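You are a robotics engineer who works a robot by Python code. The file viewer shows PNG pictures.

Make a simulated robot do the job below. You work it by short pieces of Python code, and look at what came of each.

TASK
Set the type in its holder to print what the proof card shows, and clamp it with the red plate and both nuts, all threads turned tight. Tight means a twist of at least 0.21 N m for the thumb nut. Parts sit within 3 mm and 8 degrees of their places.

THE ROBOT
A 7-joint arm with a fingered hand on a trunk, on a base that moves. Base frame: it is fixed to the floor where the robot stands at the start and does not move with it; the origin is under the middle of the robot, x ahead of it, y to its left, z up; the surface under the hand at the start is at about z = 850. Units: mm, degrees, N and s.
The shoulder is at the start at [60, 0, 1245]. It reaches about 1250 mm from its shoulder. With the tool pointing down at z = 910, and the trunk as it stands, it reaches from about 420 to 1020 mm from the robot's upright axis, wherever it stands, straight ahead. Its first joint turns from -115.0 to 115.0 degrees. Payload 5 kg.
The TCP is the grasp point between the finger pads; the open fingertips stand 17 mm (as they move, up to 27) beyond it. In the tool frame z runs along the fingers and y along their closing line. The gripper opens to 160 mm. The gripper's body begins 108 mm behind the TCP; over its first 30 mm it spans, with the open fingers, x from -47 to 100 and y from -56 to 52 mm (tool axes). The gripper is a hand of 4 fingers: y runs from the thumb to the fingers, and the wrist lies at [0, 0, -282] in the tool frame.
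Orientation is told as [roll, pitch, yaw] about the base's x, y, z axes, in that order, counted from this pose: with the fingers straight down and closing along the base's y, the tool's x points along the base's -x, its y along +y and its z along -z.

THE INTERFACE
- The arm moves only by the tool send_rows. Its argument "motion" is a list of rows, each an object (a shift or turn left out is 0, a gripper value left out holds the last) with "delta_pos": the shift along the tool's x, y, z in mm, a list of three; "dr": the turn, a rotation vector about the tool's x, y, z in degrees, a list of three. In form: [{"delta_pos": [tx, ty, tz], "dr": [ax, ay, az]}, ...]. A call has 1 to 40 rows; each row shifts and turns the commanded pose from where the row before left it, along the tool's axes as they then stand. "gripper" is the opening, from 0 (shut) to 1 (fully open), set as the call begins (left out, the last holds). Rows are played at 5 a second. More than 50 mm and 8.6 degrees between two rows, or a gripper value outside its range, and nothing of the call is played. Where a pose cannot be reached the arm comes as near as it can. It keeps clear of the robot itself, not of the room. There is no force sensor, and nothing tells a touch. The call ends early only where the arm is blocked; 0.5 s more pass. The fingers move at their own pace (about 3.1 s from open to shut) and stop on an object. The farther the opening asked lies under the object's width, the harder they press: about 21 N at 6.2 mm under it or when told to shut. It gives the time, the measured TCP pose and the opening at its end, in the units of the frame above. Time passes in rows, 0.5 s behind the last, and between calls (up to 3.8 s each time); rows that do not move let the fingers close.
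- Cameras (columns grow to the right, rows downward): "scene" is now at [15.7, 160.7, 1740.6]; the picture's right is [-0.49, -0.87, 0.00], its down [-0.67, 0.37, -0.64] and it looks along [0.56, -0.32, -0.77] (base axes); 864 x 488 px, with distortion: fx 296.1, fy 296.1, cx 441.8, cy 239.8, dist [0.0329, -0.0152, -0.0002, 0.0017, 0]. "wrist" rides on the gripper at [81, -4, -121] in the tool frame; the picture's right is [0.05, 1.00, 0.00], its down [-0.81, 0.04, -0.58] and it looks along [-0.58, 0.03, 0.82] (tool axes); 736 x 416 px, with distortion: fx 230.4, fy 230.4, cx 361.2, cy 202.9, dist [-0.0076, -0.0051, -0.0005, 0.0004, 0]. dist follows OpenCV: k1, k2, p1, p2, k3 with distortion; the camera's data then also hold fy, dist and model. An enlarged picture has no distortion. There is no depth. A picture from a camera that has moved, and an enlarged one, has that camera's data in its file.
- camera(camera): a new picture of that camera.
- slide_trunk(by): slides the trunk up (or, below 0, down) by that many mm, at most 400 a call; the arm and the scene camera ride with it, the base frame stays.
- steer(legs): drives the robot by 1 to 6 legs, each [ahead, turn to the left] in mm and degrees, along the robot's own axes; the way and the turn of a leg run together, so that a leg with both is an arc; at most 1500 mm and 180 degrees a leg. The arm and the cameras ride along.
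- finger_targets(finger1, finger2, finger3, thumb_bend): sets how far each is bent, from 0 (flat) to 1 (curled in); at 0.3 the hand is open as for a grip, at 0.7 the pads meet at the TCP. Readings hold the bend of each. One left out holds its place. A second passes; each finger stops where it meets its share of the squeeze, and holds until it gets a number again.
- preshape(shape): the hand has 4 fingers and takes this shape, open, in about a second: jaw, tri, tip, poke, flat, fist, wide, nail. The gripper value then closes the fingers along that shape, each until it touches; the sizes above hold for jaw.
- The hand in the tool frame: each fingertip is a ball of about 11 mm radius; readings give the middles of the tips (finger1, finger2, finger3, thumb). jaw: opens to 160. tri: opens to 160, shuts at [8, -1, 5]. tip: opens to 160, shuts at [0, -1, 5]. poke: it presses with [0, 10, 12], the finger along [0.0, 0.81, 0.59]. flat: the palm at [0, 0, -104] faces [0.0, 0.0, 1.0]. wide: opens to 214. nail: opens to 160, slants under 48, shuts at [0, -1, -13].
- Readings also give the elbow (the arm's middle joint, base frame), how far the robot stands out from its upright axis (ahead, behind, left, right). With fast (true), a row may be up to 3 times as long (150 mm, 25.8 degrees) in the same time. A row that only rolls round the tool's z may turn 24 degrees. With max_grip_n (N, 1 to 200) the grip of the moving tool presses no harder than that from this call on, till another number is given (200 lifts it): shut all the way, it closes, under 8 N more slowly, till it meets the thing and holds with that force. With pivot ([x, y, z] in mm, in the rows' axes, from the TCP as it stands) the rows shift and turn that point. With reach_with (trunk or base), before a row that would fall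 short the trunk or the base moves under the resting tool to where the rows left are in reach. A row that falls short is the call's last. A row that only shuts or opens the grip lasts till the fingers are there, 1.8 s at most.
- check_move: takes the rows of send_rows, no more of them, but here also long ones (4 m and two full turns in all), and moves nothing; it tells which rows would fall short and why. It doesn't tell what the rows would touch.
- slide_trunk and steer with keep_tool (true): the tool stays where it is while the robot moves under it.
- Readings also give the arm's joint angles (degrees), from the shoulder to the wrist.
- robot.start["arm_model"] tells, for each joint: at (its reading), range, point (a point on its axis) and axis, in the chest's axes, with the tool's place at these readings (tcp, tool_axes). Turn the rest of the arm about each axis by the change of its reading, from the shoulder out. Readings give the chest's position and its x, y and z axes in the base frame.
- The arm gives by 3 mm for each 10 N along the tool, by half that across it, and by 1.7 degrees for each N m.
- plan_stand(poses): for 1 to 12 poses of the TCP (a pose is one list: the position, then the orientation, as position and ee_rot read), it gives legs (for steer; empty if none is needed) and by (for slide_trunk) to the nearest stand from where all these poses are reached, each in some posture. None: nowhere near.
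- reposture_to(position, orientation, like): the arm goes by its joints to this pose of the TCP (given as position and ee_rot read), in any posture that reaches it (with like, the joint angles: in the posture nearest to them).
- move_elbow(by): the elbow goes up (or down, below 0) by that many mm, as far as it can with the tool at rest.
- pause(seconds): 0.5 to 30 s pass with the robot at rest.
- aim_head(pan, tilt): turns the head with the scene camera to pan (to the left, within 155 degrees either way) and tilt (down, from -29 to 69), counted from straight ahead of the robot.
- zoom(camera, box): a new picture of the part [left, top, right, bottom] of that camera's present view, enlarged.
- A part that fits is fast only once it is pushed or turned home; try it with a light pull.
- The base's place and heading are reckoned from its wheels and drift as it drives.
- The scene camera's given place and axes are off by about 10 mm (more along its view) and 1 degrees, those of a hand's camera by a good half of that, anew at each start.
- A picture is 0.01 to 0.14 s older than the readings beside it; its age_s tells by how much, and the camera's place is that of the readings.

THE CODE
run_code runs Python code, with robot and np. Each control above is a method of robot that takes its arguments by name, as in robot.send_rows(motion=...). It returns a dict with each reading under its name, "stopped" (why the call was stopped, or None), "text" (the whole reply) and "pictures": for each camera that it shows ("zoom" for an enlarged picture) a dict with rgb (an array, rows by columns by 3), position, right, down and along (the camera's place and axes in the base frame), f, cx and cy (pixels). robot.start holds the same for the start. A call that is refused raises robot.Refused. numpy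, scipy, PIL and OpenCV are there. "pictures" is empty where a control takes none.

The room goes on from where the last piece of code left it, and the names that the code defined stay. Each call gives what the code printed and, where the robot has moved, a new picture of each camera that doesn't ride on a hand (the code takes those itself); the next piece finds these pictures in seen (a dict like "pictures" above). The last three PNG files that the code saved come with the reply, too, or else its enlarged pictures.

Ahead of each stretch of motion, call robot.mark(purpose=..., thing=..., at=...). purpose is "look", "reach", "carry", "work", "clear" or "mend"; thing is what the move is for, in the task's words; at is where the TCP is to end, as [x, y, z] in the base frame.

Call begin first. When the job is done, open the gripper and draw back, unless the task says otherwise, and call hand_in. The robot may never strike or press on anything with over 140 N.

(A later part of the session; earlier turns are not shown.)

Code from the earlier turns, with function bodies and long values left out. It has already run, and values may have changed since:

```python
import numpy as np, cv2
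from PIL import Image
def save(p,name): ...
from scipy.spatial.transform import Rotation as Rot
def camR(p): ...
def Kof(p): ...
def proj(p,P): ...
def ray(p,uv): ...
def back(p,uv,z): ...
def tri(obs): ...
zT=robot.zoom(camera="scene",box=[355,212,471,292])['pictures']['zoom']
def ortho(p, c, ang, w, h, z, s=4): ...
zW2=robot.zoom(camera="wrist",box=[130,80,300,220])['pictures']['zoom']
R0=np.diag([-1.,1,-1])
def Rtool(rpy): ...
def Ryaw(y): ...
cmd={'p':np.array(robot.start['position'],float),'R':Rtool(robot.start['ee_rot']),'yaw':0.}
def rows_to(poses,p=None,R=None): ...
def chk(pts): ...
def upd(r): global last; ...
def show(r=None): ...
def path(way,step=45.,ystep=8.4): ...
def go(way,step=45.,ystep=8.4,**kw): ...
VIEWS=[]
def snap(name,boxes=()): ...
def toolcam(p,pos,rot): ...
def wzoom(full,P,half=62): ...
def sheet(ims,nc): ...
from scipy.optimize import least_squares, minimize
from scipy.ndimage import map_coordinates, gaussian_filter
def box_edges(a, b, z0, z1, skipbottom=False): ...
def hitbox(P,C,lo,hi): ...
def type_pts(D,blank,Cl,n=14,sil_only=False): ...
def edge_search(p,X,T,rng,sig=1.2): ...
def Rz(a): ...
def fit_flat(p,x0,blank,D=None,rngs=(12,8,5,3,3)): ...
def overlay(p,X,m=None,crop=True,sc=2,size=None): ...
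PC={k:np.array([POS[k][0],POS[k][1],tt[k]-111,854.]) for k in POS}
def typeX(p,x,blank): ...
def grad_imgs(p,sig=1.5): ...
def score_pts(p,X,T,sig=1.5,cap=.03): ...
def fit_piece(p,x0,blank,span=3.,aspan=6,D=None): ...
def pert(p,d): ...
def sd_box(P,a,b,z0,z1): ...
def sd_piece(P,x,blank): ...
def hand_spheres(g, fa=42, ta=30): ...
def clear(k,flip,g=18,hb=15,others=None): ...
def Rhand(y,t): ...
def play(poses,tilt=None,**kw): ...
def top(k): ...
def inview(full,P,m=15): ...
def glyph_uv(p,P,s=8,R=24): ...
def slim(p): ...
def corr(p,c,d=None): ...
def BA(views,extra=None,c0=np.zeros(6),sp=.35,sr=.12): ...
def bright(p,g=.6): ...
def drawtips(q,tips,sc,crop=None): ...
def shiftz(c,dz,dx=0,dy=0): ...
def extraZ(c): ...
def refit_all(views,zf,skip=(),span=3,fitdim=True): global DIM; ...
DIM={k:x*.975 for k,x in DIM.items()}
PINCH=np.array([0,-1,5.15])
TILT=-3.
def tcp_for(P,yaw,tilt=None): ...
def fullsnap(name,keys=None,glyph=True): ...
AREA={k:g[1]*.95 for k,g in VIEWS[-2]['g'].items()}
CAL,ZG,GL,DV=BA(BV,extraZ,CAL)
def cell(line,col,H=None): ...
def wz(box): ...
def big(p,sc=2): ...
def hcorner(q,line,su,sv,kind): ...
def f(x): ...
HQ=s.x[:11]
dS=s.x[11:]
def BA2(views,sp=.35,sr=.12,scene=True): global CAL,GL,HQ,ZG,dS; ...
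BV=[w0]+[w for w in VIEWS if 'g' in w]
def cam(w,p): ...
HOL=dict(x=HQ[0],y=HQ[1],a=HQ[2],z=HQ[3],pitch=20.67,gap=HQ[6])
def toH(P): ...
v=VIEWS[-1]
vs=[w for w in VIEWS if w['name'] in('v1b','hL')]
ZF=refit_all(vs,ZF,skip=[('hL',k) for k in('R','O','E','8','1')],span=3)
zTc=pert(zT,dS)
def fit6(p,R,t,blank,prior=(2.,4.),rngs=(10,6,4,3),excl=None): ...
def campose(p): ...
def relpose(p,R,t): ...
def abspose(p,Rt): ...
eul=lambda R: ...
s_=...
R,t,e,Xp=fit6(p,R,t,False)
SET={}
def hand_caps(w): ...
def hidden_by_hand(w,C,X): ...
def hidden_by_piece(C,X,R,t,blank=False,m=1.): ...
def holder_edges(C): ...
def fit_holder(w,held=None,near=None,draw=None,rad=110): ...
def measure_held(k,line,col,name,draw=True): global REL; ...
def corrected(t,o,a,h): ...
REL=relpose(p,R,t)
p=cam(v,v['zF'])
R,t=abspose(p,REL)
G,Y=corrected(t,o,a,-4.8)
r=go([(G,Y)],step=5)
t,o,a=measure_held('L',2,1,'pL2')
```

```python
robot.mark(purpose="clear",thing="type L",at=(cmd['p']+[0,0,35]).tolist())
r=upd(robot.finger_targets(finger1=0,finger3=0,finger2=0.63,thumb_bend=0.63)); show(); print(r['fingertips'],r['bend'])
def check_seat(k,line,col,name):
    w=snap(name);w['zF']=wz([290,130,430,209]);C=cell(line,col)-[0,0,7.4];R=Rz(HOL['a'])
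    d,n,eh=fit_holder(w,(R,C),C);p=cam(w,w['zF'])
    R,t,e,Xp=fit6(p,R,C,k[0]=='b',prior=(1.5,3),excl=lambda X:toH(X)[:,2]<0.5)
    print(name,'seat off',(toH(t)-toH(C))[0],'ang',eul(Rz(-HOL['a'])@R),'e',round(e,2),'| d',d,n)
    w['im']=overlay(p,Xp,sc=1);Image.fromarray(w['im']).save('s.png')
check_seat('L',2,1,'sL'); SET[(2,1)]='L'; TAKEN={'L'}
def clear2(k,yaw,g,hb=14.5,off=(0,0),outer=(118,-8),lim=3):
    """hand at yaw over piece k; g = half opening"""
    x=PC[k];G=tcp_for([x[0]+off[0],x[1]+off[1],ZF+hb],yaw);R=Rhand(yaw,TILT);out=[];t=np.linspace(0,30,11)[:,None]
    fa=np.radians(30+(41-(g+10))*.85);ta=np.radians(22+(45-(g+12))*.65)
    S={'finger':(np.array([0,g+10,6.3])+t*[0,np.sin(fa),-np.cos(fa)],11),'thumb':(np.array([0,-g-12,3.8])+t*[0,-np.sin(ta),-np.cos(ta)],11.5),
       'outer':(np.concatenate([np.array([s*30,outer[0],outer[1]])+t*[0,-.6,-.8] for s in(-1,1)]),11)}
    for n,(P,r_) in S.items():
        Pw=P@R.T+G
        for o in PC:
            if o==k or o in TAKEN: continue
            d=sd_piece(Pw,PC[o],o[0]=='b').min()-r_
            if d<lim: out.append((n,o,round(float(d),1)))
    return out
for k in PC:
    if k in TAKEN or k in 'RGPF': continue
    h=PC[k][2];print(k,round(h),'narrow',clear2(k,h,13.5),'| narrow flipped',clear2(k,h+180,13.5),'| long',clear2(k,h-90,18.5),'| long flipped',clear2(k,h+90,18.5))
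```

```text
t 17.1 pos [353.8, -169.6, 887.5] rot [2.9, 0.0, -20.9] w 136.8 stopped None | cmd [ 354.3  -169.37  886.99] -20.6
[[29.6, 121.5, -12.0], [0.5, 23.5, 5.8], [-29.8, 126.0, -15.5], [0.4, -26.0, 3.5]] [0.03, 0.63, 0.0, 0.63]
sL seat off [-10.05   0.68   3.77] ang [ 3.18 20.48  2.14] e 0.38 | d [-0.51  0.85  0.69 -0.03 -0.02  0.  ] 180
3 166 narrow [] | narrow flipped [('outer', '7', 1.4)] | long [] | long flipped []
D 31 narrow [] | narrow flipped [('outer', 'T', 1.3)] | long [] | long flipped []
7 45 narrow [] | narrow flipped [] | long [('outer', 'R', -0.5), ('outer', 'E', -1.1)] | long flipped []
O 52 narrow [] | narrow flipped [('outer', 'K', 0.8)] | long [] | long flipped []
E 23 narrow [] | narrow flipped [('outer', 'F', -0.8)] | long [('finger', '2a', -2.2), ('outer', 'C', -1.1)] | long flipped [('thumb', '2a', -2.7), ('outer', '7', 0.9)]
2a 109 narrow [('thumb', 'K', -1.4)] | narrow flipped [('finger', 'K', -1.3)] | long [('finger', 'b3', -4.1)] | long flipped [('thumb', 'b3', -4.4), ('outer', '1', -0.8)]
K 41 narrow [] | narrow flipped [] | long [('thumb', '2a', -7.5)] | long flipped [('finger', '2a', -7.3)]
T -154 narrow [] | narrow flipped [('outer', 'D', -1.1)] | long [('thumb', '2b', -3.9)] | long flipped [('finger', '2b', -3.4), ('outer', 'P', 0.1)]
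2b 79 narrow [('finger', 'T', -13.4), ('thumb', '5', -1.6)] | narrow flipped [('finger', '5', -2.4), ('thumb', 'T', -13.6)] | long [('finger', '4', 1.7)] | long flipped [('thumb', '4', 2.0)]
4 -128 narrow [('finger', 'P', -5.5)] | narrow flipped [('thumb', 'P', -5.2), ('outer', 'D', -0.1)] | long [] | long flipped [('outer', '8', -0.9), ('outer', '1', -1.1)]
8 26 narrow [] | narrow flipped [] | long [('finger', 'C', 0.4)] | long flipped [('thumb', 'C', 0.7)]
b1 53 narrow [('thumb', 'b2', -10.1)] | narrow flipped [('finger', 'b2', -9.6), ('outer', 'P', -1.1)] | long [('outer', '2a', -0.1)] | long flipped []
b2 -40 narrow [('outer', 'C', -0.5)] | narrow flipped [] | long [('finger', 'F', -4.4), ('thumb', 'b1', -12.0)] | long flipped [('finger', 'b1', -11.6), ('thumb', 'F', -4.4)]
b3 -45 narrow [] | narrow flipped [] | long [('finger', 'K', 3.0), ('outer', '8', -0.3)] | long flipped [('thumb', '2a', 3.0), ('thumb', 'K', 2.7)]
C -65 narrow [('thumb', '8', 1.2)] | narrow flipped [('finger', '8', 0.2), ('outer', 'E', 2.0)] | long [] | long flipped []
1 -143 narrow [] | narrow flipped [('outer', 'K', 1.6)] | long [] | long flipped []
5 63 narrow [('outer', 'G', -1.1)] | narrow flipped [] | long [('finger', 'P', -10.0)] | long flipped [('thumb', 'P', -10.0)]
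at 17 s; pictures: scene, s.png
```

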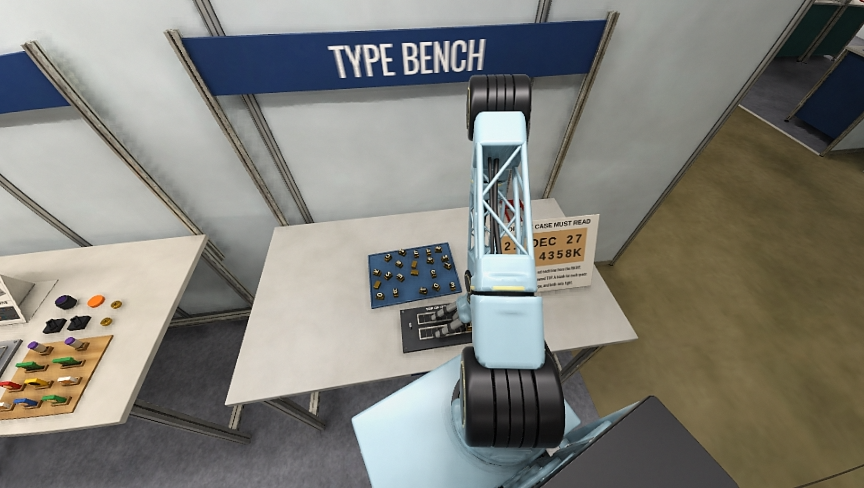

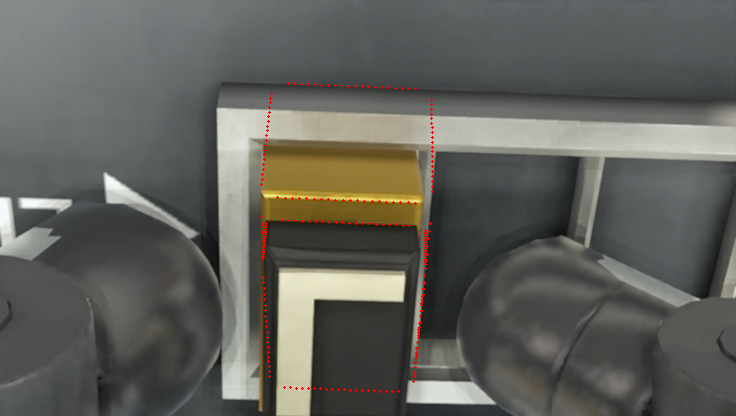

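```python
def seat_fit(w,p,k,line,col):
    C=cell(line,col)-[0,0,7.4];R=Rz(HOL['a']);bl=k[0]=='b'
    P,T,vis=type_pts(DIM,bl,R.T@(p['position']-C),n=20);vis&=P[:,2]>9
    Xw=P@R.T+C;vis&=~hidden_by_hand(w,p['position'],Xw)|(np.linalg.norm(Xw-w['pos'],axis=1)<30)
    for (l,c),kk in SET.items():
        if (l,c)!=(line,col): vis&=~hidden_by_piece(p['position'],Xw,R,cell(l,c)-[0,0,7.4],kk[0]=='b',m=.2)
    P=P[vis];T=T[vis]@R.T;best=[]
    for dz in np.arange(-1.5,8,.5):
        for du in np.arange(-.8,.9,.4):
            for dv in np.arange(-.8,.9,.4): best.append((score_pts(p,(P+[du,dv,dz])@R.T+C,T).mean(),du,dv,dz))
    b=max(best);x=np.r_[b[1:],0]
    for rng in(4,3):
        g=lambda x:(P@Rz(x[3]).T+x[:3])@R.T+C
        m,nn,ok=edge_search(p,g(x),T,rng)
        s=least_squares(lambda x:np.r_[((proj(p,g(x))-m)*nn).sum(1)[ok]/2,x[:2]/.5],x,loss='cauchy',f_scale=.5);x=s.x
    return x,b[0],np.median(abs(s.fun))*2,g(x)
def check_seat(k,line,col,name):
    w=snap(name);C=cell(line,col)-[0,0,7.4];R=Rz(HOL['a']);w['zF']=wzoom(corr(w['full'],CAL),C+[0,0,14],70)
    d,n,eh=fit_holder(w,(R,C),C);p=cam(w,w['zF'])
    x,sc,e,Xp=seat_fit(w,p,k,line,col)
    print(name,'seat du dv dz yaw',x,'score',round(sc,2),'e',round(e,2),'| d',d,n)
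    w['im']=overlay(p,Xp,sc=1);Image.fromarray(w['im']).save('s.png');return x
check_seat('L',2,1,'sL')
```

```text
sL seat du dv dz yaw [ 0.02 -0.69  0.22 -0.15] score 0.98 e 0.46 | d [-0.51  0.85  0.69 -0.03 -0.02  0.  ] 180
at 17 s; pictures: s.png
```

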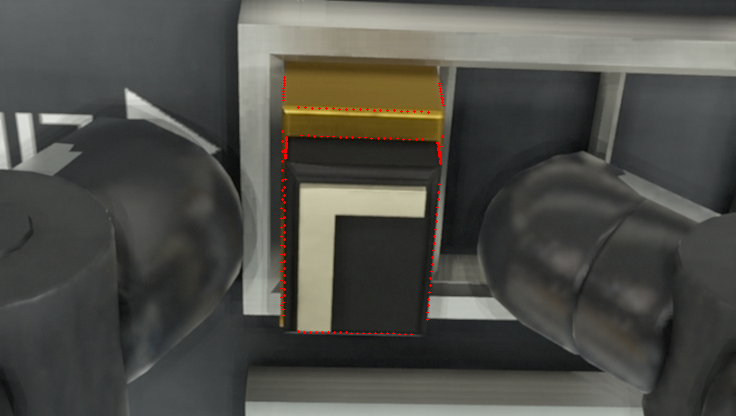

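```python
ZT=928.
def smooth(pts,yaws,step=42.,ystep=8.3,slow=None):
    """polyline with rounded corners; yaw turns while the hand is high"""
    return path(list(zip(pts,yaws)),step,ystep)
def transfer(G,Y,up=22.,down=(26,10),zt=ZT):
    p0=cmd['p'].copy();y0=cmd['yaw'];G=np.array(G,float)
    A=np.r_[p0[:2],p0[2]+up];B=np.r_[G[:2],G[2]+down[0]]
    A[2]=max(A[2],min(zt-14,p0[2]+34));D=np.linalg.norm((B-A)[:2])
    poses=[(p0+[0,0,7],y0),((p0+[0,0,7]+A)/2,y0),(A,y0)] if A[2]-p0[2]>25 else [(p0+[0,0,7],y0),(A,y0)]
    n=int(max(3,np.ceil(D/38)+1,np.ceil(abs(Y-y0)/8.3)))
    s=np.linspace(0,1,n+1)[1:];e=s-.35*np.sin(2*np.pi*s)/(2*np.pi)
    for si,ei in zip(s,e):
        P=A+(B-A)*ei;base=A[2]+(B[2]-A[2])*si
        P[2]=base+(max(zt,A[2],B[2])-base)*min(1,np.sin(np.pi*si)*2.2)
        poses.append((P,y0+(Y-y0)*si))
    for h in down[1:]: poses.append((G+[0,0,h],Y))
    if down[0]>0: poses.append((G,Y))
    # keep the row limit
    out=[];p,y=p0,y0
    for P,Yy in poses:
        m=int(np.ceil(np.linalg.norm(P-p)/49.))
        for i in range(1,max(m,1)+1): out.append((p+(P-p)*i/max(m,1),y+(Yy-y)*i/max(m,1)))
        p,y=P,Yy
    return out
def run(poses,**kw):
    rows=rows_to([(P,Rhand(Y,cmd['tilt'])) for P,Y in poses])
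    t=robot.check_move(motion=rows[:40])['text']
    if not t.startswith('every row'): raise Exception(t)
    while len(poses)>40: play(poses[:30],**kw);poses=poses[30:]
    r=play(poses,**kw)
    if r['stopped']: raise Exception(r['text'])
    return r
def look_piece(k,name):
    w=snap(name);fc=corr(w['full'],CAL);w['zF']=wzoom(fc,top(k)-[0,0,8],75);p=corr(w['zF'],CAL)
    x,s,e=fit_piece(p,PC[k],k[0]=='b',span=3.5);R,t,e,Xp=fit6(p,Rz(x[2]),x[[0,1,3]],k[0]=='b',prior=(1.,1.),rngs=(5,3))
    Rt,pt=tool_from_cam(p);loc=Rt.T@(t+R@[0,0,14.5]-pt)-PINCH
    ya=(eul(R)[2]-eul(Rt@R0)[2]+45)%90-45
    print(name,'piece',t,eul(R),'score',round(s,2),round(e,2),'| vs pinch (tool xyz)',loc,'yaw',round(ya,1))
    w['im']=overlay(p,Xp,sc=1);Image.fromarray(w['im']).save('g.png');w['rel']=relpose(p,R,t)
    return w,loc,ya
tc=[toolcam(w['full'],w['pos'],w['rot']) for w in VIEWS if w['name'] not in('v1',)]
MPOS=np.mean([q['position'] for q in tc],0);MR=Rot.from_matrix([camR(q) for q in tc]).mean().as_matrix();print(MPOS,np.std([q['position'] for q in tc],0))
def tool_from_cam(p):
    q=corr({'position':MPOS,'right':MR[0],'down':MR[1],'along':MR[2]},CAL);Rt=camR(p).T@camR(q)
    return Rt,p['position']-Rt@q['position']
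def reach(k,yaw,hb=14.5,off=(0,0),name=None,**kw):
    x=PC[k];G=tcp_for([x[0]+off[0],x[1]+off[1],ZF+hb],yaw)
    robot.mark(purpose="reach",thing=name or ("blank" if k[0]=='b' else "type "+k[0]),at=G.tolist())
    run(transfer(G,yaw,down=(28,12,4)),**kw);show()
    return look_piece(k,'g'+k)
w,loc,ya=reach('T',PC['T'][2],hb=15.5);save(w['full'],'a.png')
```

```text
[  80.26   -5.11 -120.45] [1.08 0.4  0.84]
t 22.1 pos [627.1, -239.0, 877.2] rot [3.4, -0.1, -153.8] w 142.1 stopped None | cmd [ 625.53 -238.03  877.97] -153.81
gT piece [ 624.66 -239.12  857.28] [   0.08   -0.32 -153.78] score 0.96 0.68 | vs pinch (tool xyz) [-2.76 -1.86  0.84] yaw -0.0
at 22 s; pictures: scene, g.png, a.png
```

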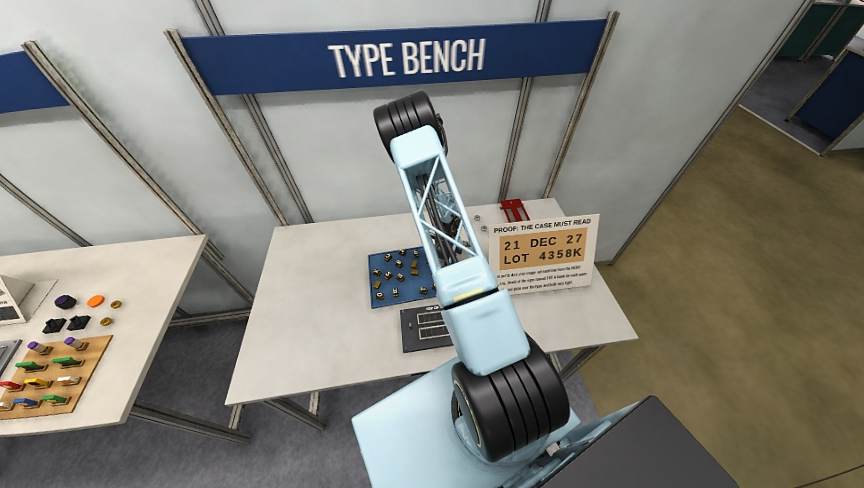

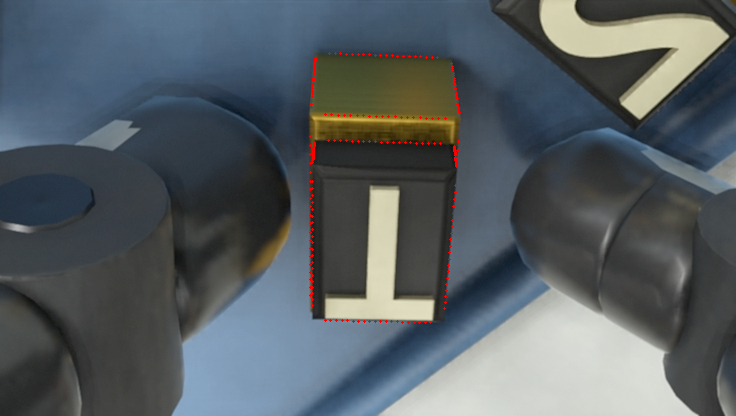

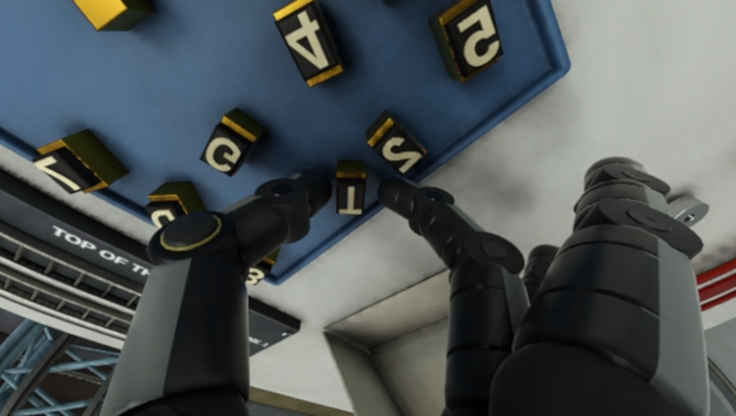

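```python
def add_glyphs(w,keys=None):
    fc=corr(w['full'],CAL);w['zz']={};w['g']={}
    for k in (keys or PC):
        if k in TAKEN or k[0]=='b' or not inview(fc,top(k),20): continue
        P=top(k)+np.array([[0,0,0],[9,0,0],[-9,0,0],[0,9,0],[0,-9,0]])
        if (hidden_by_hand(w,fc['position'],P).any() and np.linalg.norm(top(k)-w['pos'])>20) or (top(k)-fc['position'])[2]/np.linalg.norm(top(k)-fc['position'])>-.5: continue
        w['zz'][k]=wzoom(fc,top(k));g=glyph_uv(corr(w['zz'][k],CAL),top(k))
        if g and (k not in AREA or abs(g[1]/AREA[k]-1)<.1): w['g'][k]=g
    print(list(w['g']))
add_glyphs(w)
BV.append(w);BA2(BV,sp=.7)
HOL.update(x=HQ[0],y=HQ[1],a=HQ[2],z=HQ[3],gap=HQ[6])
w2,loc,ya=look_piece('T','gT2');print(w2['full']['position'],w['full']['position'])
```

```text
['G', 'T', '2b', '4', '5']
w0 [-0.2   0.14  0.19  0.04  0.03  0.08] rms 0.28 max 1.0
v1b [ 0.18 -0.51  0.25 -0.08 -0.02 -0.03] rms 0.21 max 0.5
hL [-0.28 -0.26 -0.07  0.    0.06  0.08] rms 0.2 max 0.5
gL [ 0.06  0.42  0.13 -0.04 -0.02  0.04] rms 0.25 max 0.5
pL0 [ 0.18  0.12 -0.81 -0.03 -0.02 -0.1 ] rms 0.61 max 2.4
gT [ 0.06  0.1   0.21 -0.04 -0.01 -0.05] rms 0.2 max 0.4
scene 0.24 [-1.3  0.1 -0.8 -0.3  0.5 -0.4  0.1 -0.4 -1.   1.   0.1  0.   0.6 -1.3 -0.  -0.3]
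cal [ 4.04  1.57  5.76  0.03  0.07 -0.7 ] [0.47 0.38 0.27 0.08 0.11 0.13] mount [  76.19   -0.14 -117.  ] ZG 882.33
HQ [ 408.69 -101.74  -20.55  873.53   97.44   20.29   56.16    7.47   92.14   15.1     1.52] [0.53 0.56 0.15 0.57]
dS [ -3.03 -15.67   5.44  -0.43   0.22  -0.16]
gT2 piece [ 624.84 -238.4   857.25] [   0.08   -0.15 -153.88] score 0.96 0.63 | vs pinch (tool xyz) [-2.33 -2.43  0.83] yaw -0.1
[ 695.4 -193.7  997.6] [ 695.4 -193.7  997.6]
at 22 s; pictures: g.png
```

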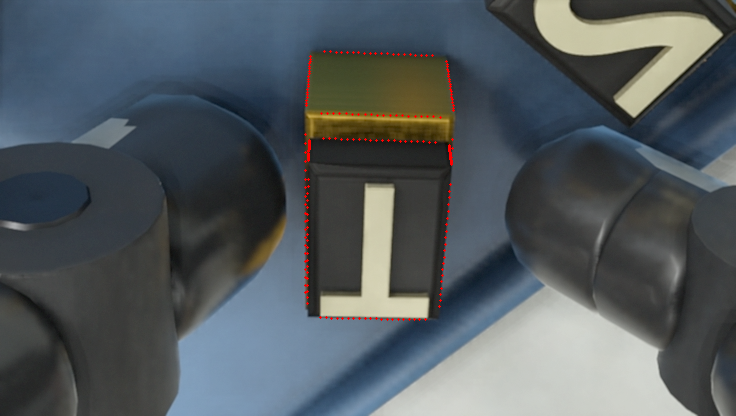

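```python
def nudge(loc,ya=0.,dz=0.):
    d=cmd['R']@np.array([loc[0],loc[1],0.]);d[2]=dz
    return cmd['p']+d,cmd['yaw']+ya
def pinch(k,b=0.72):
    global REL
    r=upd(robot.finger_targets(finger1=0,finger3=0,finger2=b,thumb_bend=b));t=np.array(r['fingertips']);print('tips',t[[1,3]].ravel(),'gap',(t[1,1]-t[3,1]-22).round(1),'outer',t[[0,2],1:].ravel(),r['bend'])
    w,loc,ya=look_piece(k,'c'+k);REL=w['rel'];return w
G,Y=nudge(loc);go([(G,Y)]);show()
w=pinch('T')
```

```text
t 22.6 pos [625.2, -237.7, 878.1] rot [3.4, -0.2, -153.8] w 142.1 stopped None | cmd [ 622.37 -236.88  877.97] -153.81
tips [ -0.1  21.4   7.2   0.  -14.8   4.1] gap 14.2 outer [125.8 -16.1 126.  -15.5] [0.0, 0.64, 0.0, 0.69]
cT piece [ 625.7  -241.32  856.66] [  -0.36   -0.34 -152.91] score 0.81 0.91 | vs pinch (tool xyz) [-0.45  3.38  1.55] yaw 0.9
at 24 s; pictures: scene, g.png
```

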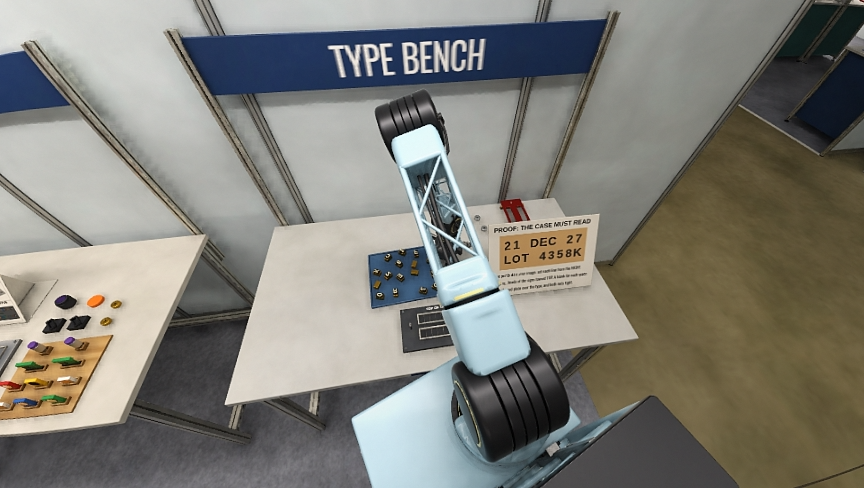

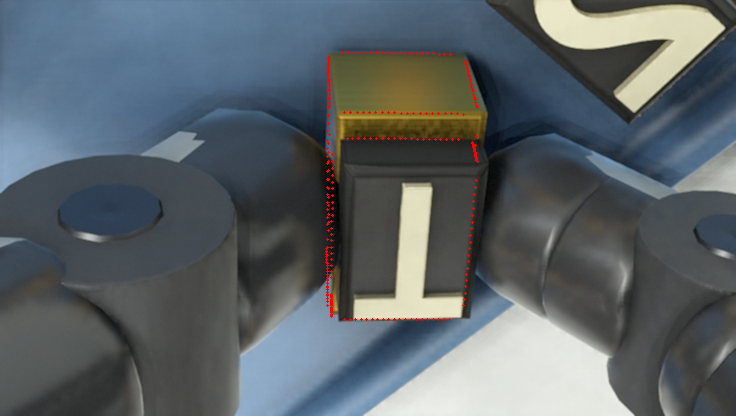

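```python
def fit6m(p,R,t,blank,w=None,span=(1.5,2.,0.),rolls=(-6,-3,0,3,6),pitches=(0,),prior=(2.,5.)):
    """coarse search round a pose (piece axes), then the edge fit"""
    c=np.array([0,0,14.]);best=[]
    G=np.array([[a,b,z] for a in np.arange(-span[0],span[0]+.01,.5) for b in np.arange(-span[1],span[1]+.01,.5) for z in np.arange(-span[2],span[2]+.01,1.)])@R.T
    for ro in rolls:
        for pi in pitches:
            Rn=R@Rot.from_euler('xy',[ro,pi],degrees=True).as_matrix();tn=t+R@c-Rn@c
            P,T,vis=type_pts(DIM,blank,Rn.T@(p['position']-tn),n=8);P=P[vis]@Rn.T+tn;T=T[vis]@Rn.T
            s=score_pts(p,(P[None]+G[:,None]).reshape(-1,3),np.tile(T,(len(G),1)),2.).reshape(len(G),-1).mean(1);i=s.argmax();best.append((s[i],Rn,tn+G[i]))
    out=[]
    for s,Rn,tn in sorted(best,key=lambda b:-b[0])[:3]:
        Rf,tf,e,Xp=fit6(p,Rn,tn,blank,prior=prior,rngs=(6,4,3,3))
        P,T,vis=type_pts(DIM,blank,Rf.T@(p['position']-tf),n=20);out.append((score_pts(p,P[vis]@Rf.T+tf,T[vis]@Rf.T,1.).mean(),Rf,tf,e,Xp))
    return max(out,key=lambda b:b[0])
p=corr(w['zF'],CAL);R,t=abspose(p,REL)
s_,R,t,e,Xp=fit6m(p,R,t,False);print(s_,t,eul(R),e);REL=relpose(p,R,t);Image.fromarray(overlay(p,Xp)).save('a.png')
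```

```text
0.9373498921192527 [ 625.77 -241.11  857.21] [  -3.67   -0.87 -153.35] 0.8233436953770914
at 24 s; pictures: a.png
```

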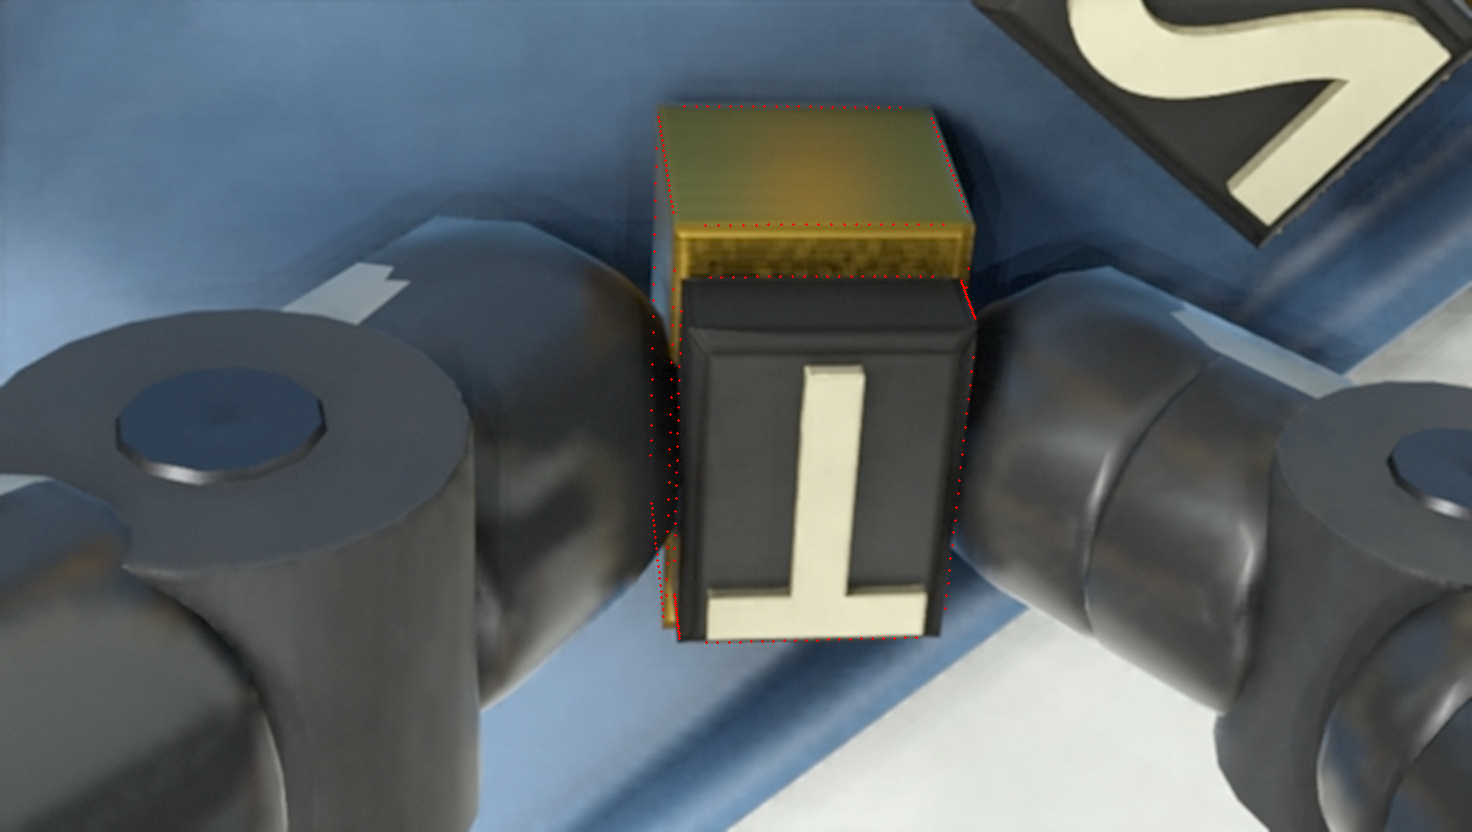

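```python
cmd['pit']=0.
def Rhand(y,t,pit=0.): return Ryaw(y)@Rot.from_euler('XY',[t,pit],degrees=True).as_matrix()
def ytp(R,near):
    y,t,p=Rot.from_matrix(R@R0).as_euler('ZXY',degrees=True);return near+(y-near+180)%360-180,-t,p
def mkrows(poses,tilt=None,pit=None,by=None):
    t0,p0=cmd['tilt'],cmd['pit'];t1=t0 if tilt is None else tilt;p1=p0 if pit is None else pit;n=len(poses);a,b=by or (0,n)
    fr=[np.clip((i+1-a)/max(b-a,1),0,1) for i in range(n)]
    L=[(np.array(P,float),Y,t0+(t1-t0)*f,p0+(p1-p0)*f) for (P,Y),f in zip(poses,fr)]
    return L,rows_to([(P,Rhand(Y,t,p)) for P,Y,t,p in L])
def run(poses,tilt=None,pit=None,by=None,**kw):
    L,rows=mkrows(poses,tilt,pit,by)
    t=robot.check_move(motion=rows[:40])['text']
    if not t.startswith('every row'): raise Exception(t)
    cuts=[len(rows)] if len(rows)<=40 else [len(rows)//2,len(rows)];i=0
    for j in cuts:
        r=robot.send_rows(motion=rows[i:j],**kw);i=j;P,Y,t,p=L[j-1]
        cmd.update(p=P,yaw=Y,tilt=t,pit=p,R=Rhand(Y,t,p));upd(r)
        if r['stopped']: raise Exception(r['text'])
    return r
def go(way,step=45.,ystep=8.3,**kw): return run(path(way,step,ystep),**kw)
def piece_in_tool():
    q=corr({'position':MPOS,'right':MR[0],'down':MR[1],'along':MR[2]},CAL);return abspose(q,REL)
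def carry(k,line,col,yawnear,h=6.,bias=(0,0,0)):
    Rp,tp=piece_in_tool();Rg=Rz(HOL['a']);Rt=Rg@Rp.T;Y,t,p=ytp(Rt,yawnear)
    if abs(Y-yawnear)>90: Rg=Rz(HOL['a']+180);Rt=Rg@Rp.T;Y,t,p=ytp(Rt,yawnear);assert k[0]=='b'
    G=cell(line,col)+[0,0,h]-Rt@tp+bias;print('goal',G,round(Y,1),round(t,1),round(p,1))
    robot.mark(purpose="carry",thing="blank" if k[0]=='b' else "type "+k[0],at=(G-[0,0,h+5]).tolist())
    dn=(max(27-h,8),max(27-h,8)*.35)
    poses=transfer(G,Y,down=dn);run(poses,t,p,by=(3,len(poses)-2));show()
    return measure_held(k,line,col,'p'+k)
def measure_held(k,line,col,name,coarse=True):
    global REL
    w=snap(name);w['zF']=wz([285,138,435,223]);p=corr(w['zF'],CAL);R,t=abspose(p,REL)
    if coarse: s_,R,t,e,Xp=fit6m(p,R,t,k[0]=='b',span=(1,1,0),rolls=(-3,0,3),pitches=(-3,0,3))
    else: R,t,e,Xp=fit6(p,R,t,k[0]=='b',prior=(.5,1),rngs=(4,3),excl=lambda X:toH(X)[:,2]<1.5);s_=0
    old=REL;REL=relpose(p,R,t);Xl=(Xp-t)@R
    d,n,eh=fit_holder(w,(R,t,k[0]=='b'),cell(line,col))
    p=cam(w,w['zF']);R,t=abspose(p,REL);o=(toH(t)-toH(cell(line,col)))[0]
    Rl=Rz(-HOL['a'])@R
    if Rl[0,0]<0: Rl=Rl@Rz(180)
    a=eul(Rl)
    print(name,'off',o,'ang',a,'score',round(s_,2),'e',round(e,2),'slip',np.linalg.norm(REL[1]-old[1]).round(2),'| d',d,n,round(eh,2))
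    Xc=cell(line,col)+np.array([[su*15.1,sv*9.35,-1.5] for su in(-1,1) for sv in np.linspace(-1,1,12)]+[[su*15.1,sv*9.35,-3.8] for sv in(-1,1) for su in np.linspace(-1,1,20)])@Rz(HOL['a']).T
    w['im']=overlay(p,Xl@R.T+t,proj(p,Xc),sc=1);Image.fromarray(w['im']).save('a.png')
    return t,o,a
def lower(m,h,level=True):
    t,o,a=m;Rh=Rz(HOL['a']);aa=np.array(a,float)
    aa[:2]=np.where(abs(aa[:2])>1.5,aa[:2],0) if level else 0
    dR=Rh@Rot.from_euler('xyz',aa,degrees=True).as_matrix().T@Rh.T
    G=t-Rh@(o-[0,0,h])+dR@(cmd['p']-t);Y,ti,pi=ytp(dR@cmd['R'],cmd['yaw']);D=o[2]-h
    mid=G+[0,0,max(D-min(4,max(o[2]-1.5,0)),0)];poses=[(mid,Y)];n=int(np.ceil((mid[2]-G[2])/(4.5 if h<0 else 9)))
    poses+=[(mid+(G-mid)*(i+1)/n,Y) for i in range(n)]
    run(poses,ti,pi,by=(0,1));show()
m=carry('T',2,3,HOL['a'])
```

```text
goal [ 366.5  -134.    899.82] -21.0 -7.0 0.8
t 28.7 pos [367.4, -134.6, 899.1] rot [6.8, 0.7, -21.0] w 129.7 stopped None | cmd [ 366.5  -134.    899.82] -21.02
pT off [0.98 0.23 5.92] ang [-3.9   1.51 -0.37] score 0.89 e 0.54 slip 0.83 | d [ 0.49  0.95  0.01 -0.1  -0.17 -0.04] 185 0.18
at 29 s; pictures: scene, a.png
```

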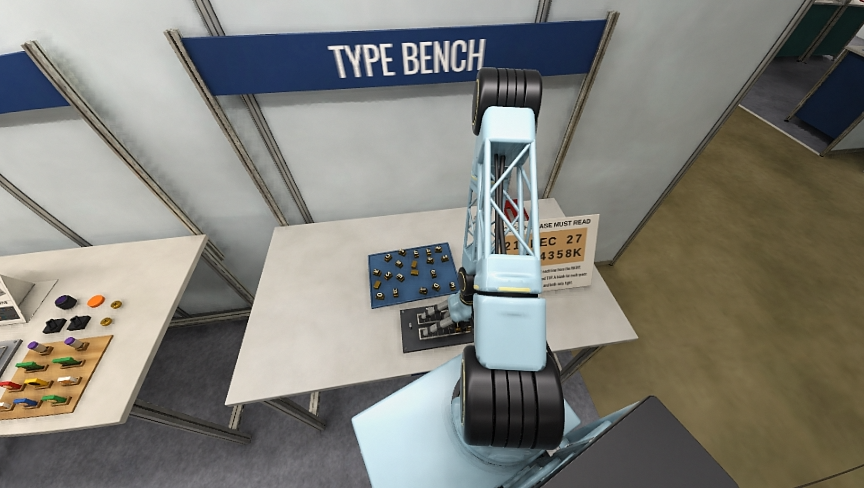

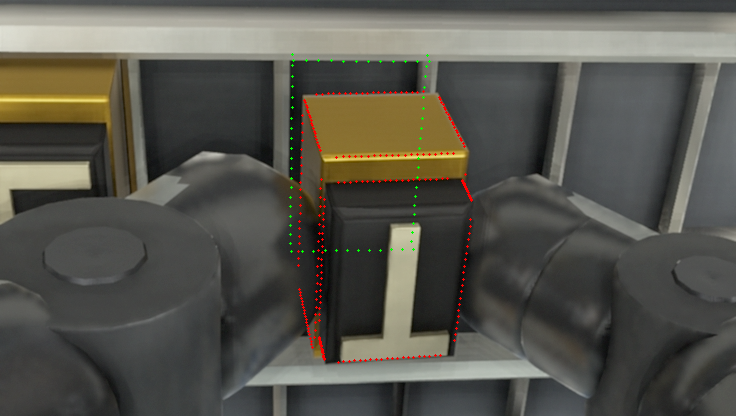

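```python
print(last['fingertips'],last['bend'])
m=measure_held('T',2,3,'pT1')
w=VIEWS[-1];q=corr({**toolcam(w['zF'],*(lambda Rt,pt:(pt,[0,0,0]))(*tool_from_cam(w['zF'])))},np.zeros(6))
p=corr(w['zF'],CAL);Rt,pt=tool_from_cam(p);R,t=abspose(p,REL)
tw=np.array(last['fingertips'])@Rt.T+pt;print('balls in piece frame',((tw-t)@R)[[1,3]])
Image.fromarray(drawtips(p,tw[[1,3]],2)).save('b.png')
```

```text
[[30.6, 125.8, -17.1], [-0.6, 22.9, 8.8], [-29.8, 126.0, -15.5], [-0.4, -14.4, 4.1]] [0.0, 0.63, 0.0, 0.69]
pT1 off [1.01 0.17 5.88] ang [-4.08  1.5  -0.48] score 0.9 e 0.5 slip 0.07 | d [ 0.49  0.96  0.01 -0.1  -0.17 -0.04] 185 0.18
balls in piece frame [[  0.24  18.52  16.34]
 [  0.02 -19.    13.9 ]]
at 29 s; pictures: a.png, b.png
```

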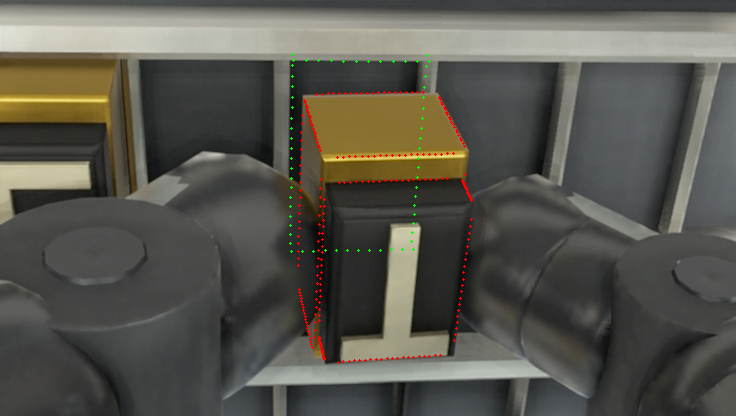

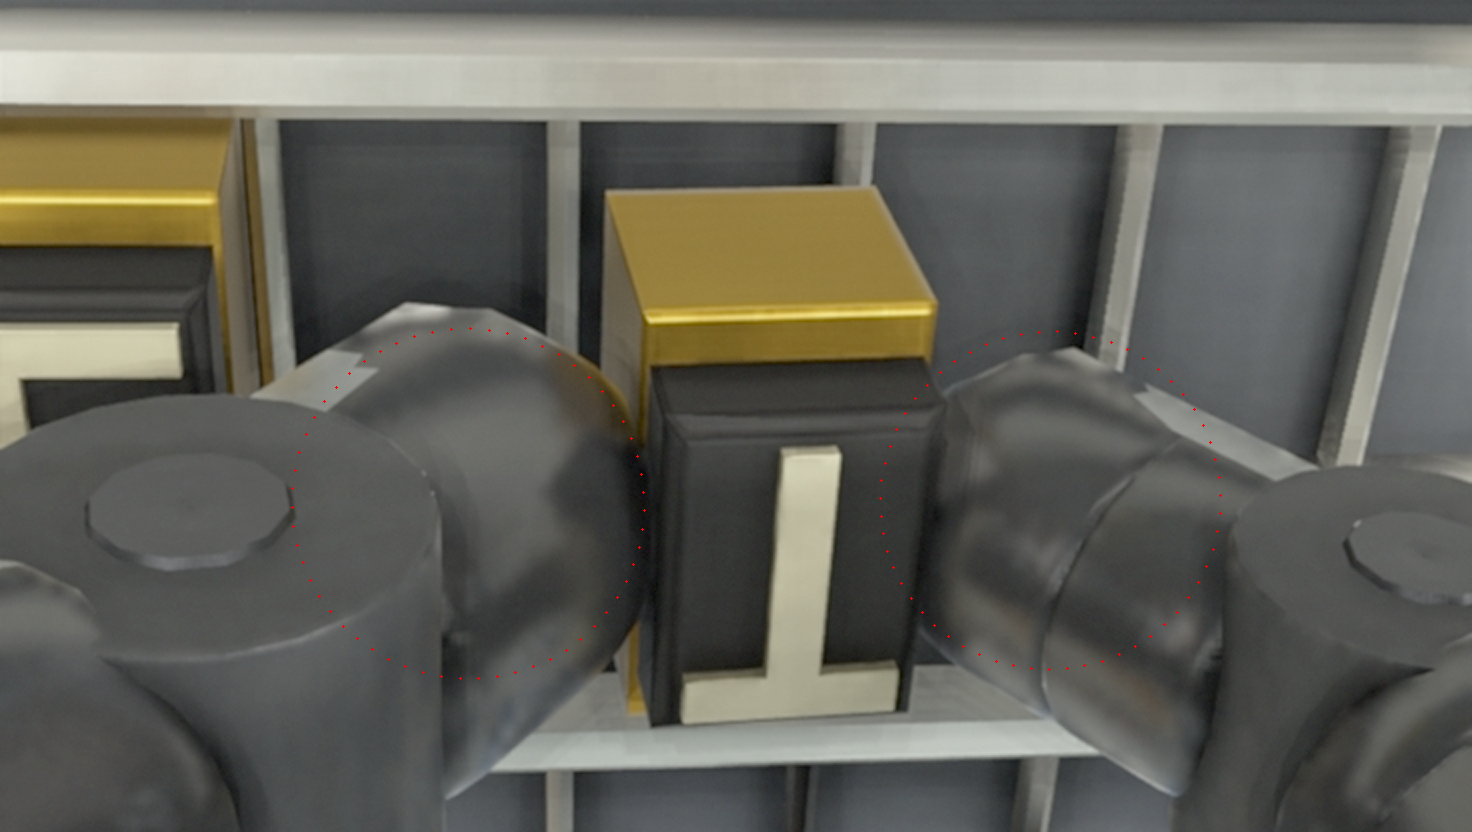

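```python
def toolview(p):
    q=dict(p);q['position']=MPOS;q['right'],q['down'],q['along']=MR;return corr(q,CAL)
def onx(p,uv,x):
    q=toolview(p);d=ray(q,uv)[0];return q['position']+d*(x-q['position'][0])/d[0]
V={w['name']:w for w in VIEWS}
z53=dict(f=394.9,cx=370.6,cy=126.2)
TH=[(V['pL0']['zF'],(78,285),(-18.1,3.9)),(V['pT1']['zF'],(95,255),(-14.4,4.1)),(z53,(191,103),(-39.6,4)),(zW2,(271,313),(-91,3.9))]
FI=[(V['pL0']['zF'],(641,304),(17,5.)),(V['pT1']['zF'],(715,277),(22.9,8.8)),(z53,(524,116),(34.2,6.3))]
for nm,S in(('thumb',TH),('finger',FI)):
    for x in(10,12,14,16,18):
        o=[]
        for p,u,t in S:
            d=onx(p,u,x)[1:]-t;o.append((round(np.linalg.norm(d),1),round(np.degrees(np.arctan2(abs(d[0])*np.sign(d[0]*t[0]),-d[1])))))
        print(nm,x,[(float(a),b) for a,b in o])
zz=robot.zoom(camera="scene",box=[415,275,495,345])['pictures']['zoom'];Image.fromarray(bright(zz)).save('a.png')
Image.fromarray(cv2.resize(bright(wz([170,140,560,300])),None,fx=2,fy=2)).save('b.png')
```

```text
thumb 10 [(23.9, 37), (22.6, 35), (23.4, 30), (20.3, -3)]
thumb 12 [(25.9, 31), (24.8, 29), (25.5, 23), (23.6, -9)]
thumb 14 [(28.1, 26), (27.3, 24), (27.8, 18), (27.2, -14)]
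thumb 16 [(30.5, 22), (29.8, 20), (30.3, 13), (30.8, -17)]
thumb 18 [(33.1, 19), (32.5, 17), (33.0, 10), (34.6, -20)]
finger 10 [(25.5, 47), (27.2, 40), (25.7, 41)]
finger 12 [(27.0, 41), (29.0, 35), (27.2, 34)]
finger 14 [(28.8, 35), (31.0, 29), (29.1, 28)]
finger 16 [(30.9, 30), (33.3, 25), (31.3, 23)]
finger 18 [(33.2, 26), (35.8, 21), (33.7, 18)]
at 29 s; pictures: a.png, b.png
```

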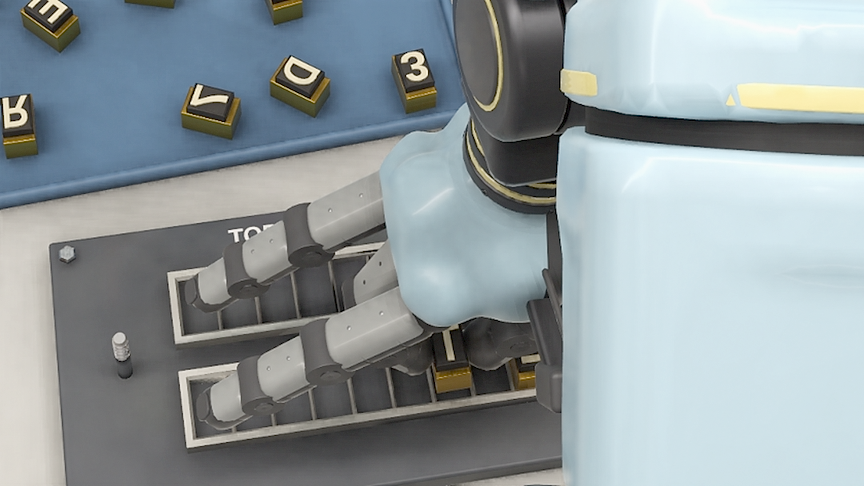

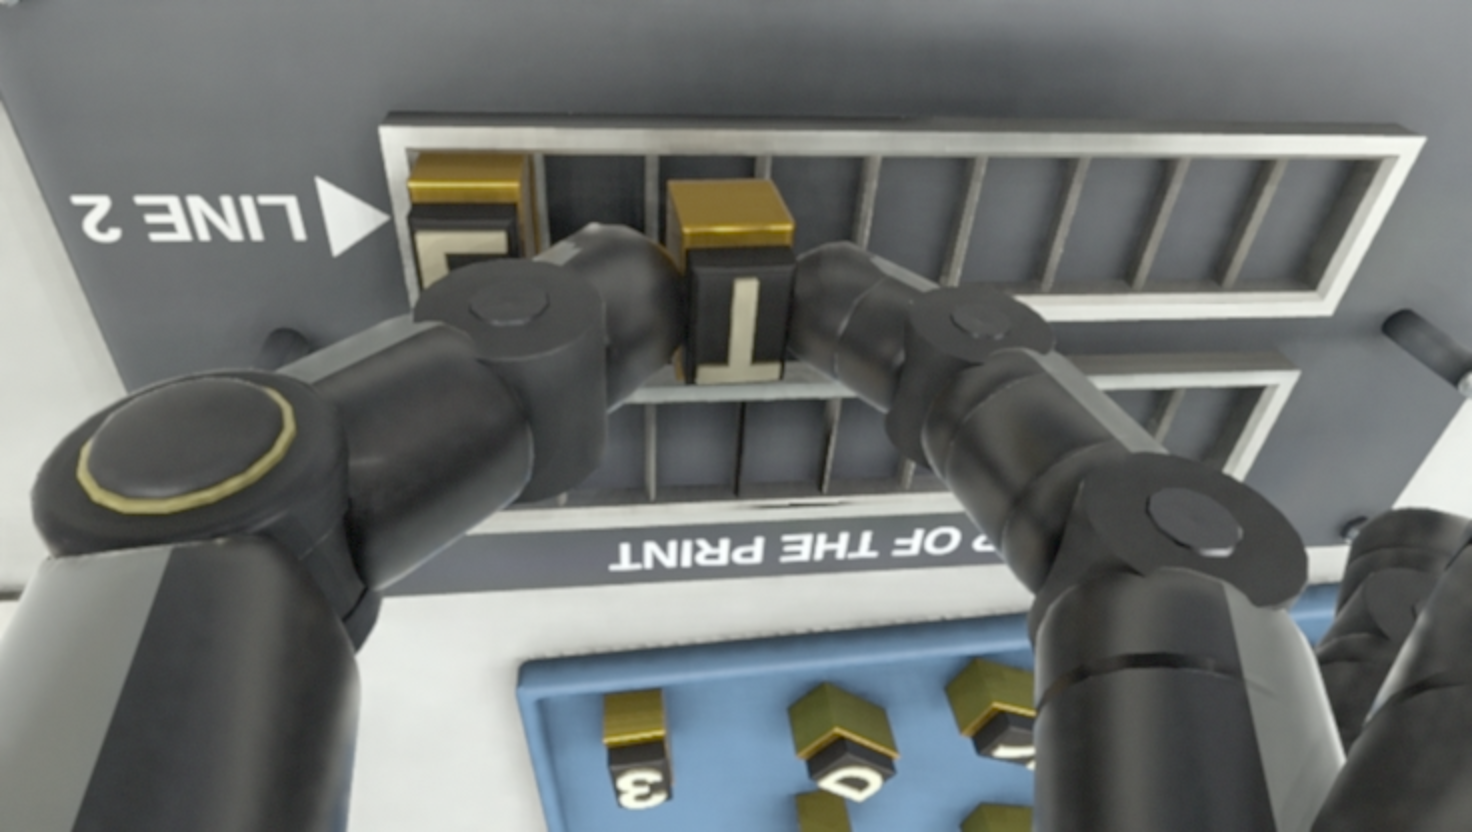

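```python
lower(m,-4.0,level=False)
m=measure_held('T',2,3,'pT2',coarse=False);print(last['fingertips'])
Image.fromarray(cv2.resize(bright(wz([270,135,420,220])),None,fx=2,fy=2)).save('b.png')
```

```text
t 29.8 pos [367.1, -135.1, 889.9] rot [6.6, 0.7, -20.6] w 126.9 stopped None | cmd [ 365.53 -133.83  889.94] -20.54
pT2 off [-0.19 -0.53 -2.22] ang [-4.91  1.61  2.08] score 0 e 0.64 slip 1.38 | d [ 0.45  0.04 -1.04 -0.15 -0.07 -0.08] 194 0.19
[[30.6, 125.8, -17.1], [-0.2, 24.3, 7.6], [-29.8, 126.0, -15.5], [0.4, -10.9, 3.3]]
at 30 s; pictures: scene, a.png, b.png
```

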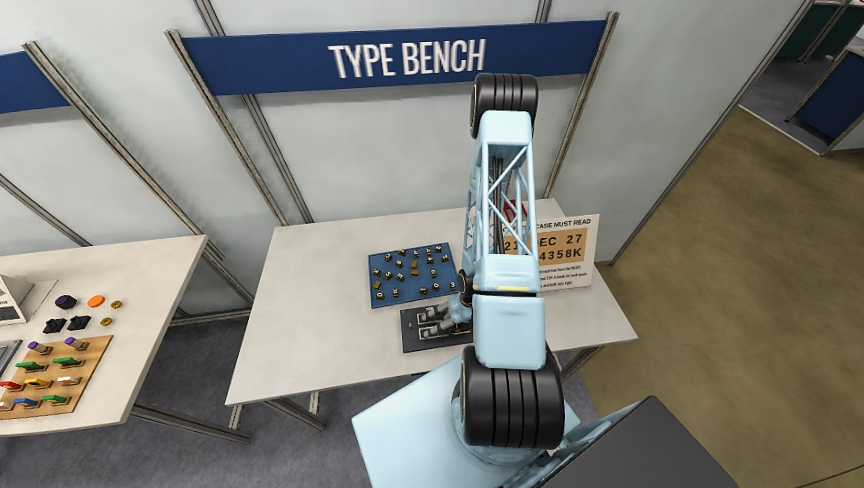

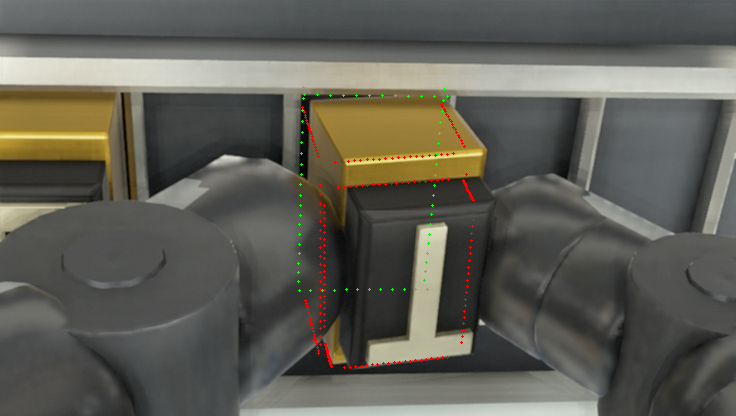

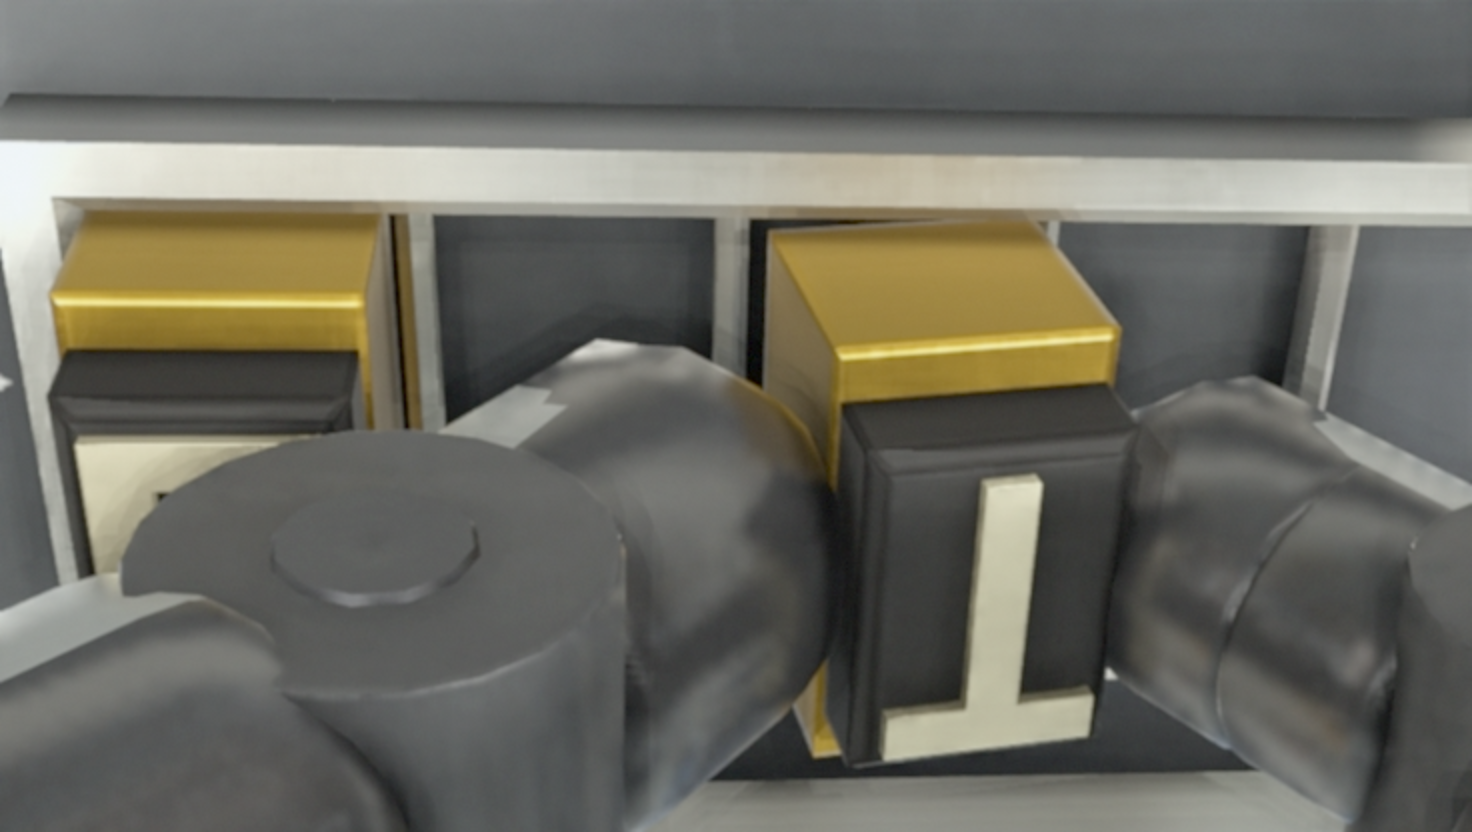

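```python
w=VIEWS[-1];p=cam(w,w['zF']);R,t=abspose(p,REL)
s_,R,t,e,Xp=fit6m(p,R,t,False,span=(1,3,2),rolls=(-8,-6,-4,-2,0),pitches=(-2,0,2));REL=relpose(p,R,t)
print(s_,toH(t)-toH(cell(2,3)),eul(Rz(-HOL['a'])@R),e)
print('foot corners',(toH(np.array([[a*14.86,b*8.9,0] for a in(-1,1) for b in(-1,1)])@R.T+t)-toH(cell(2,3))))
Image.fromarray(overlay(p,Xp)).save('a.png')
Rt,pt=tool_from_cam(p);tw=np.array(last['fingertips'])@Rt.T+pt;print('balls in holder frame',(toH(tw)-toH(cell(2,3)))[[1,3]])
pz=cam(w,wz([235,135,365,208]));C=cell(2,1)-[0,0,7.4]
R2,t2,e,Xp=fit6(pz,Rz(HOL['a']),C+Rz(HOL['a'])@[0,-.7,0],False,prior=(1,4),rngs=(10,8,5,3),excl=lambda X:(toH(X)[:,2]<.5)|(toH(X)[:,0]>-36));print(toH(t2)-toH(C),eul(Rz(-HOL['a'])@R2));Image.fromarray(overlay(pz,Xp)).save('b.png')
```

```text
0.8908600649780618 [[-0.69  0.09 -1.94]] [-9.42  2.14  0.1 ] 0.7668311063642629
foot corners [[-15.46  -8.72   0.06]
 [-15.6    8.85  -2.85]
 [ 14.23  -8.67  -1.04]
 [ 14.08   8.9   -3.95]]
balls in holder frame [[  0.41  20.35  12.66]
 [ -0.23 -15.11  12.95]]
[[-4.63  0.93  0.28]] [ 4.68 11.72  1.42]
at 30 s; pictures: a.png, b.png
```

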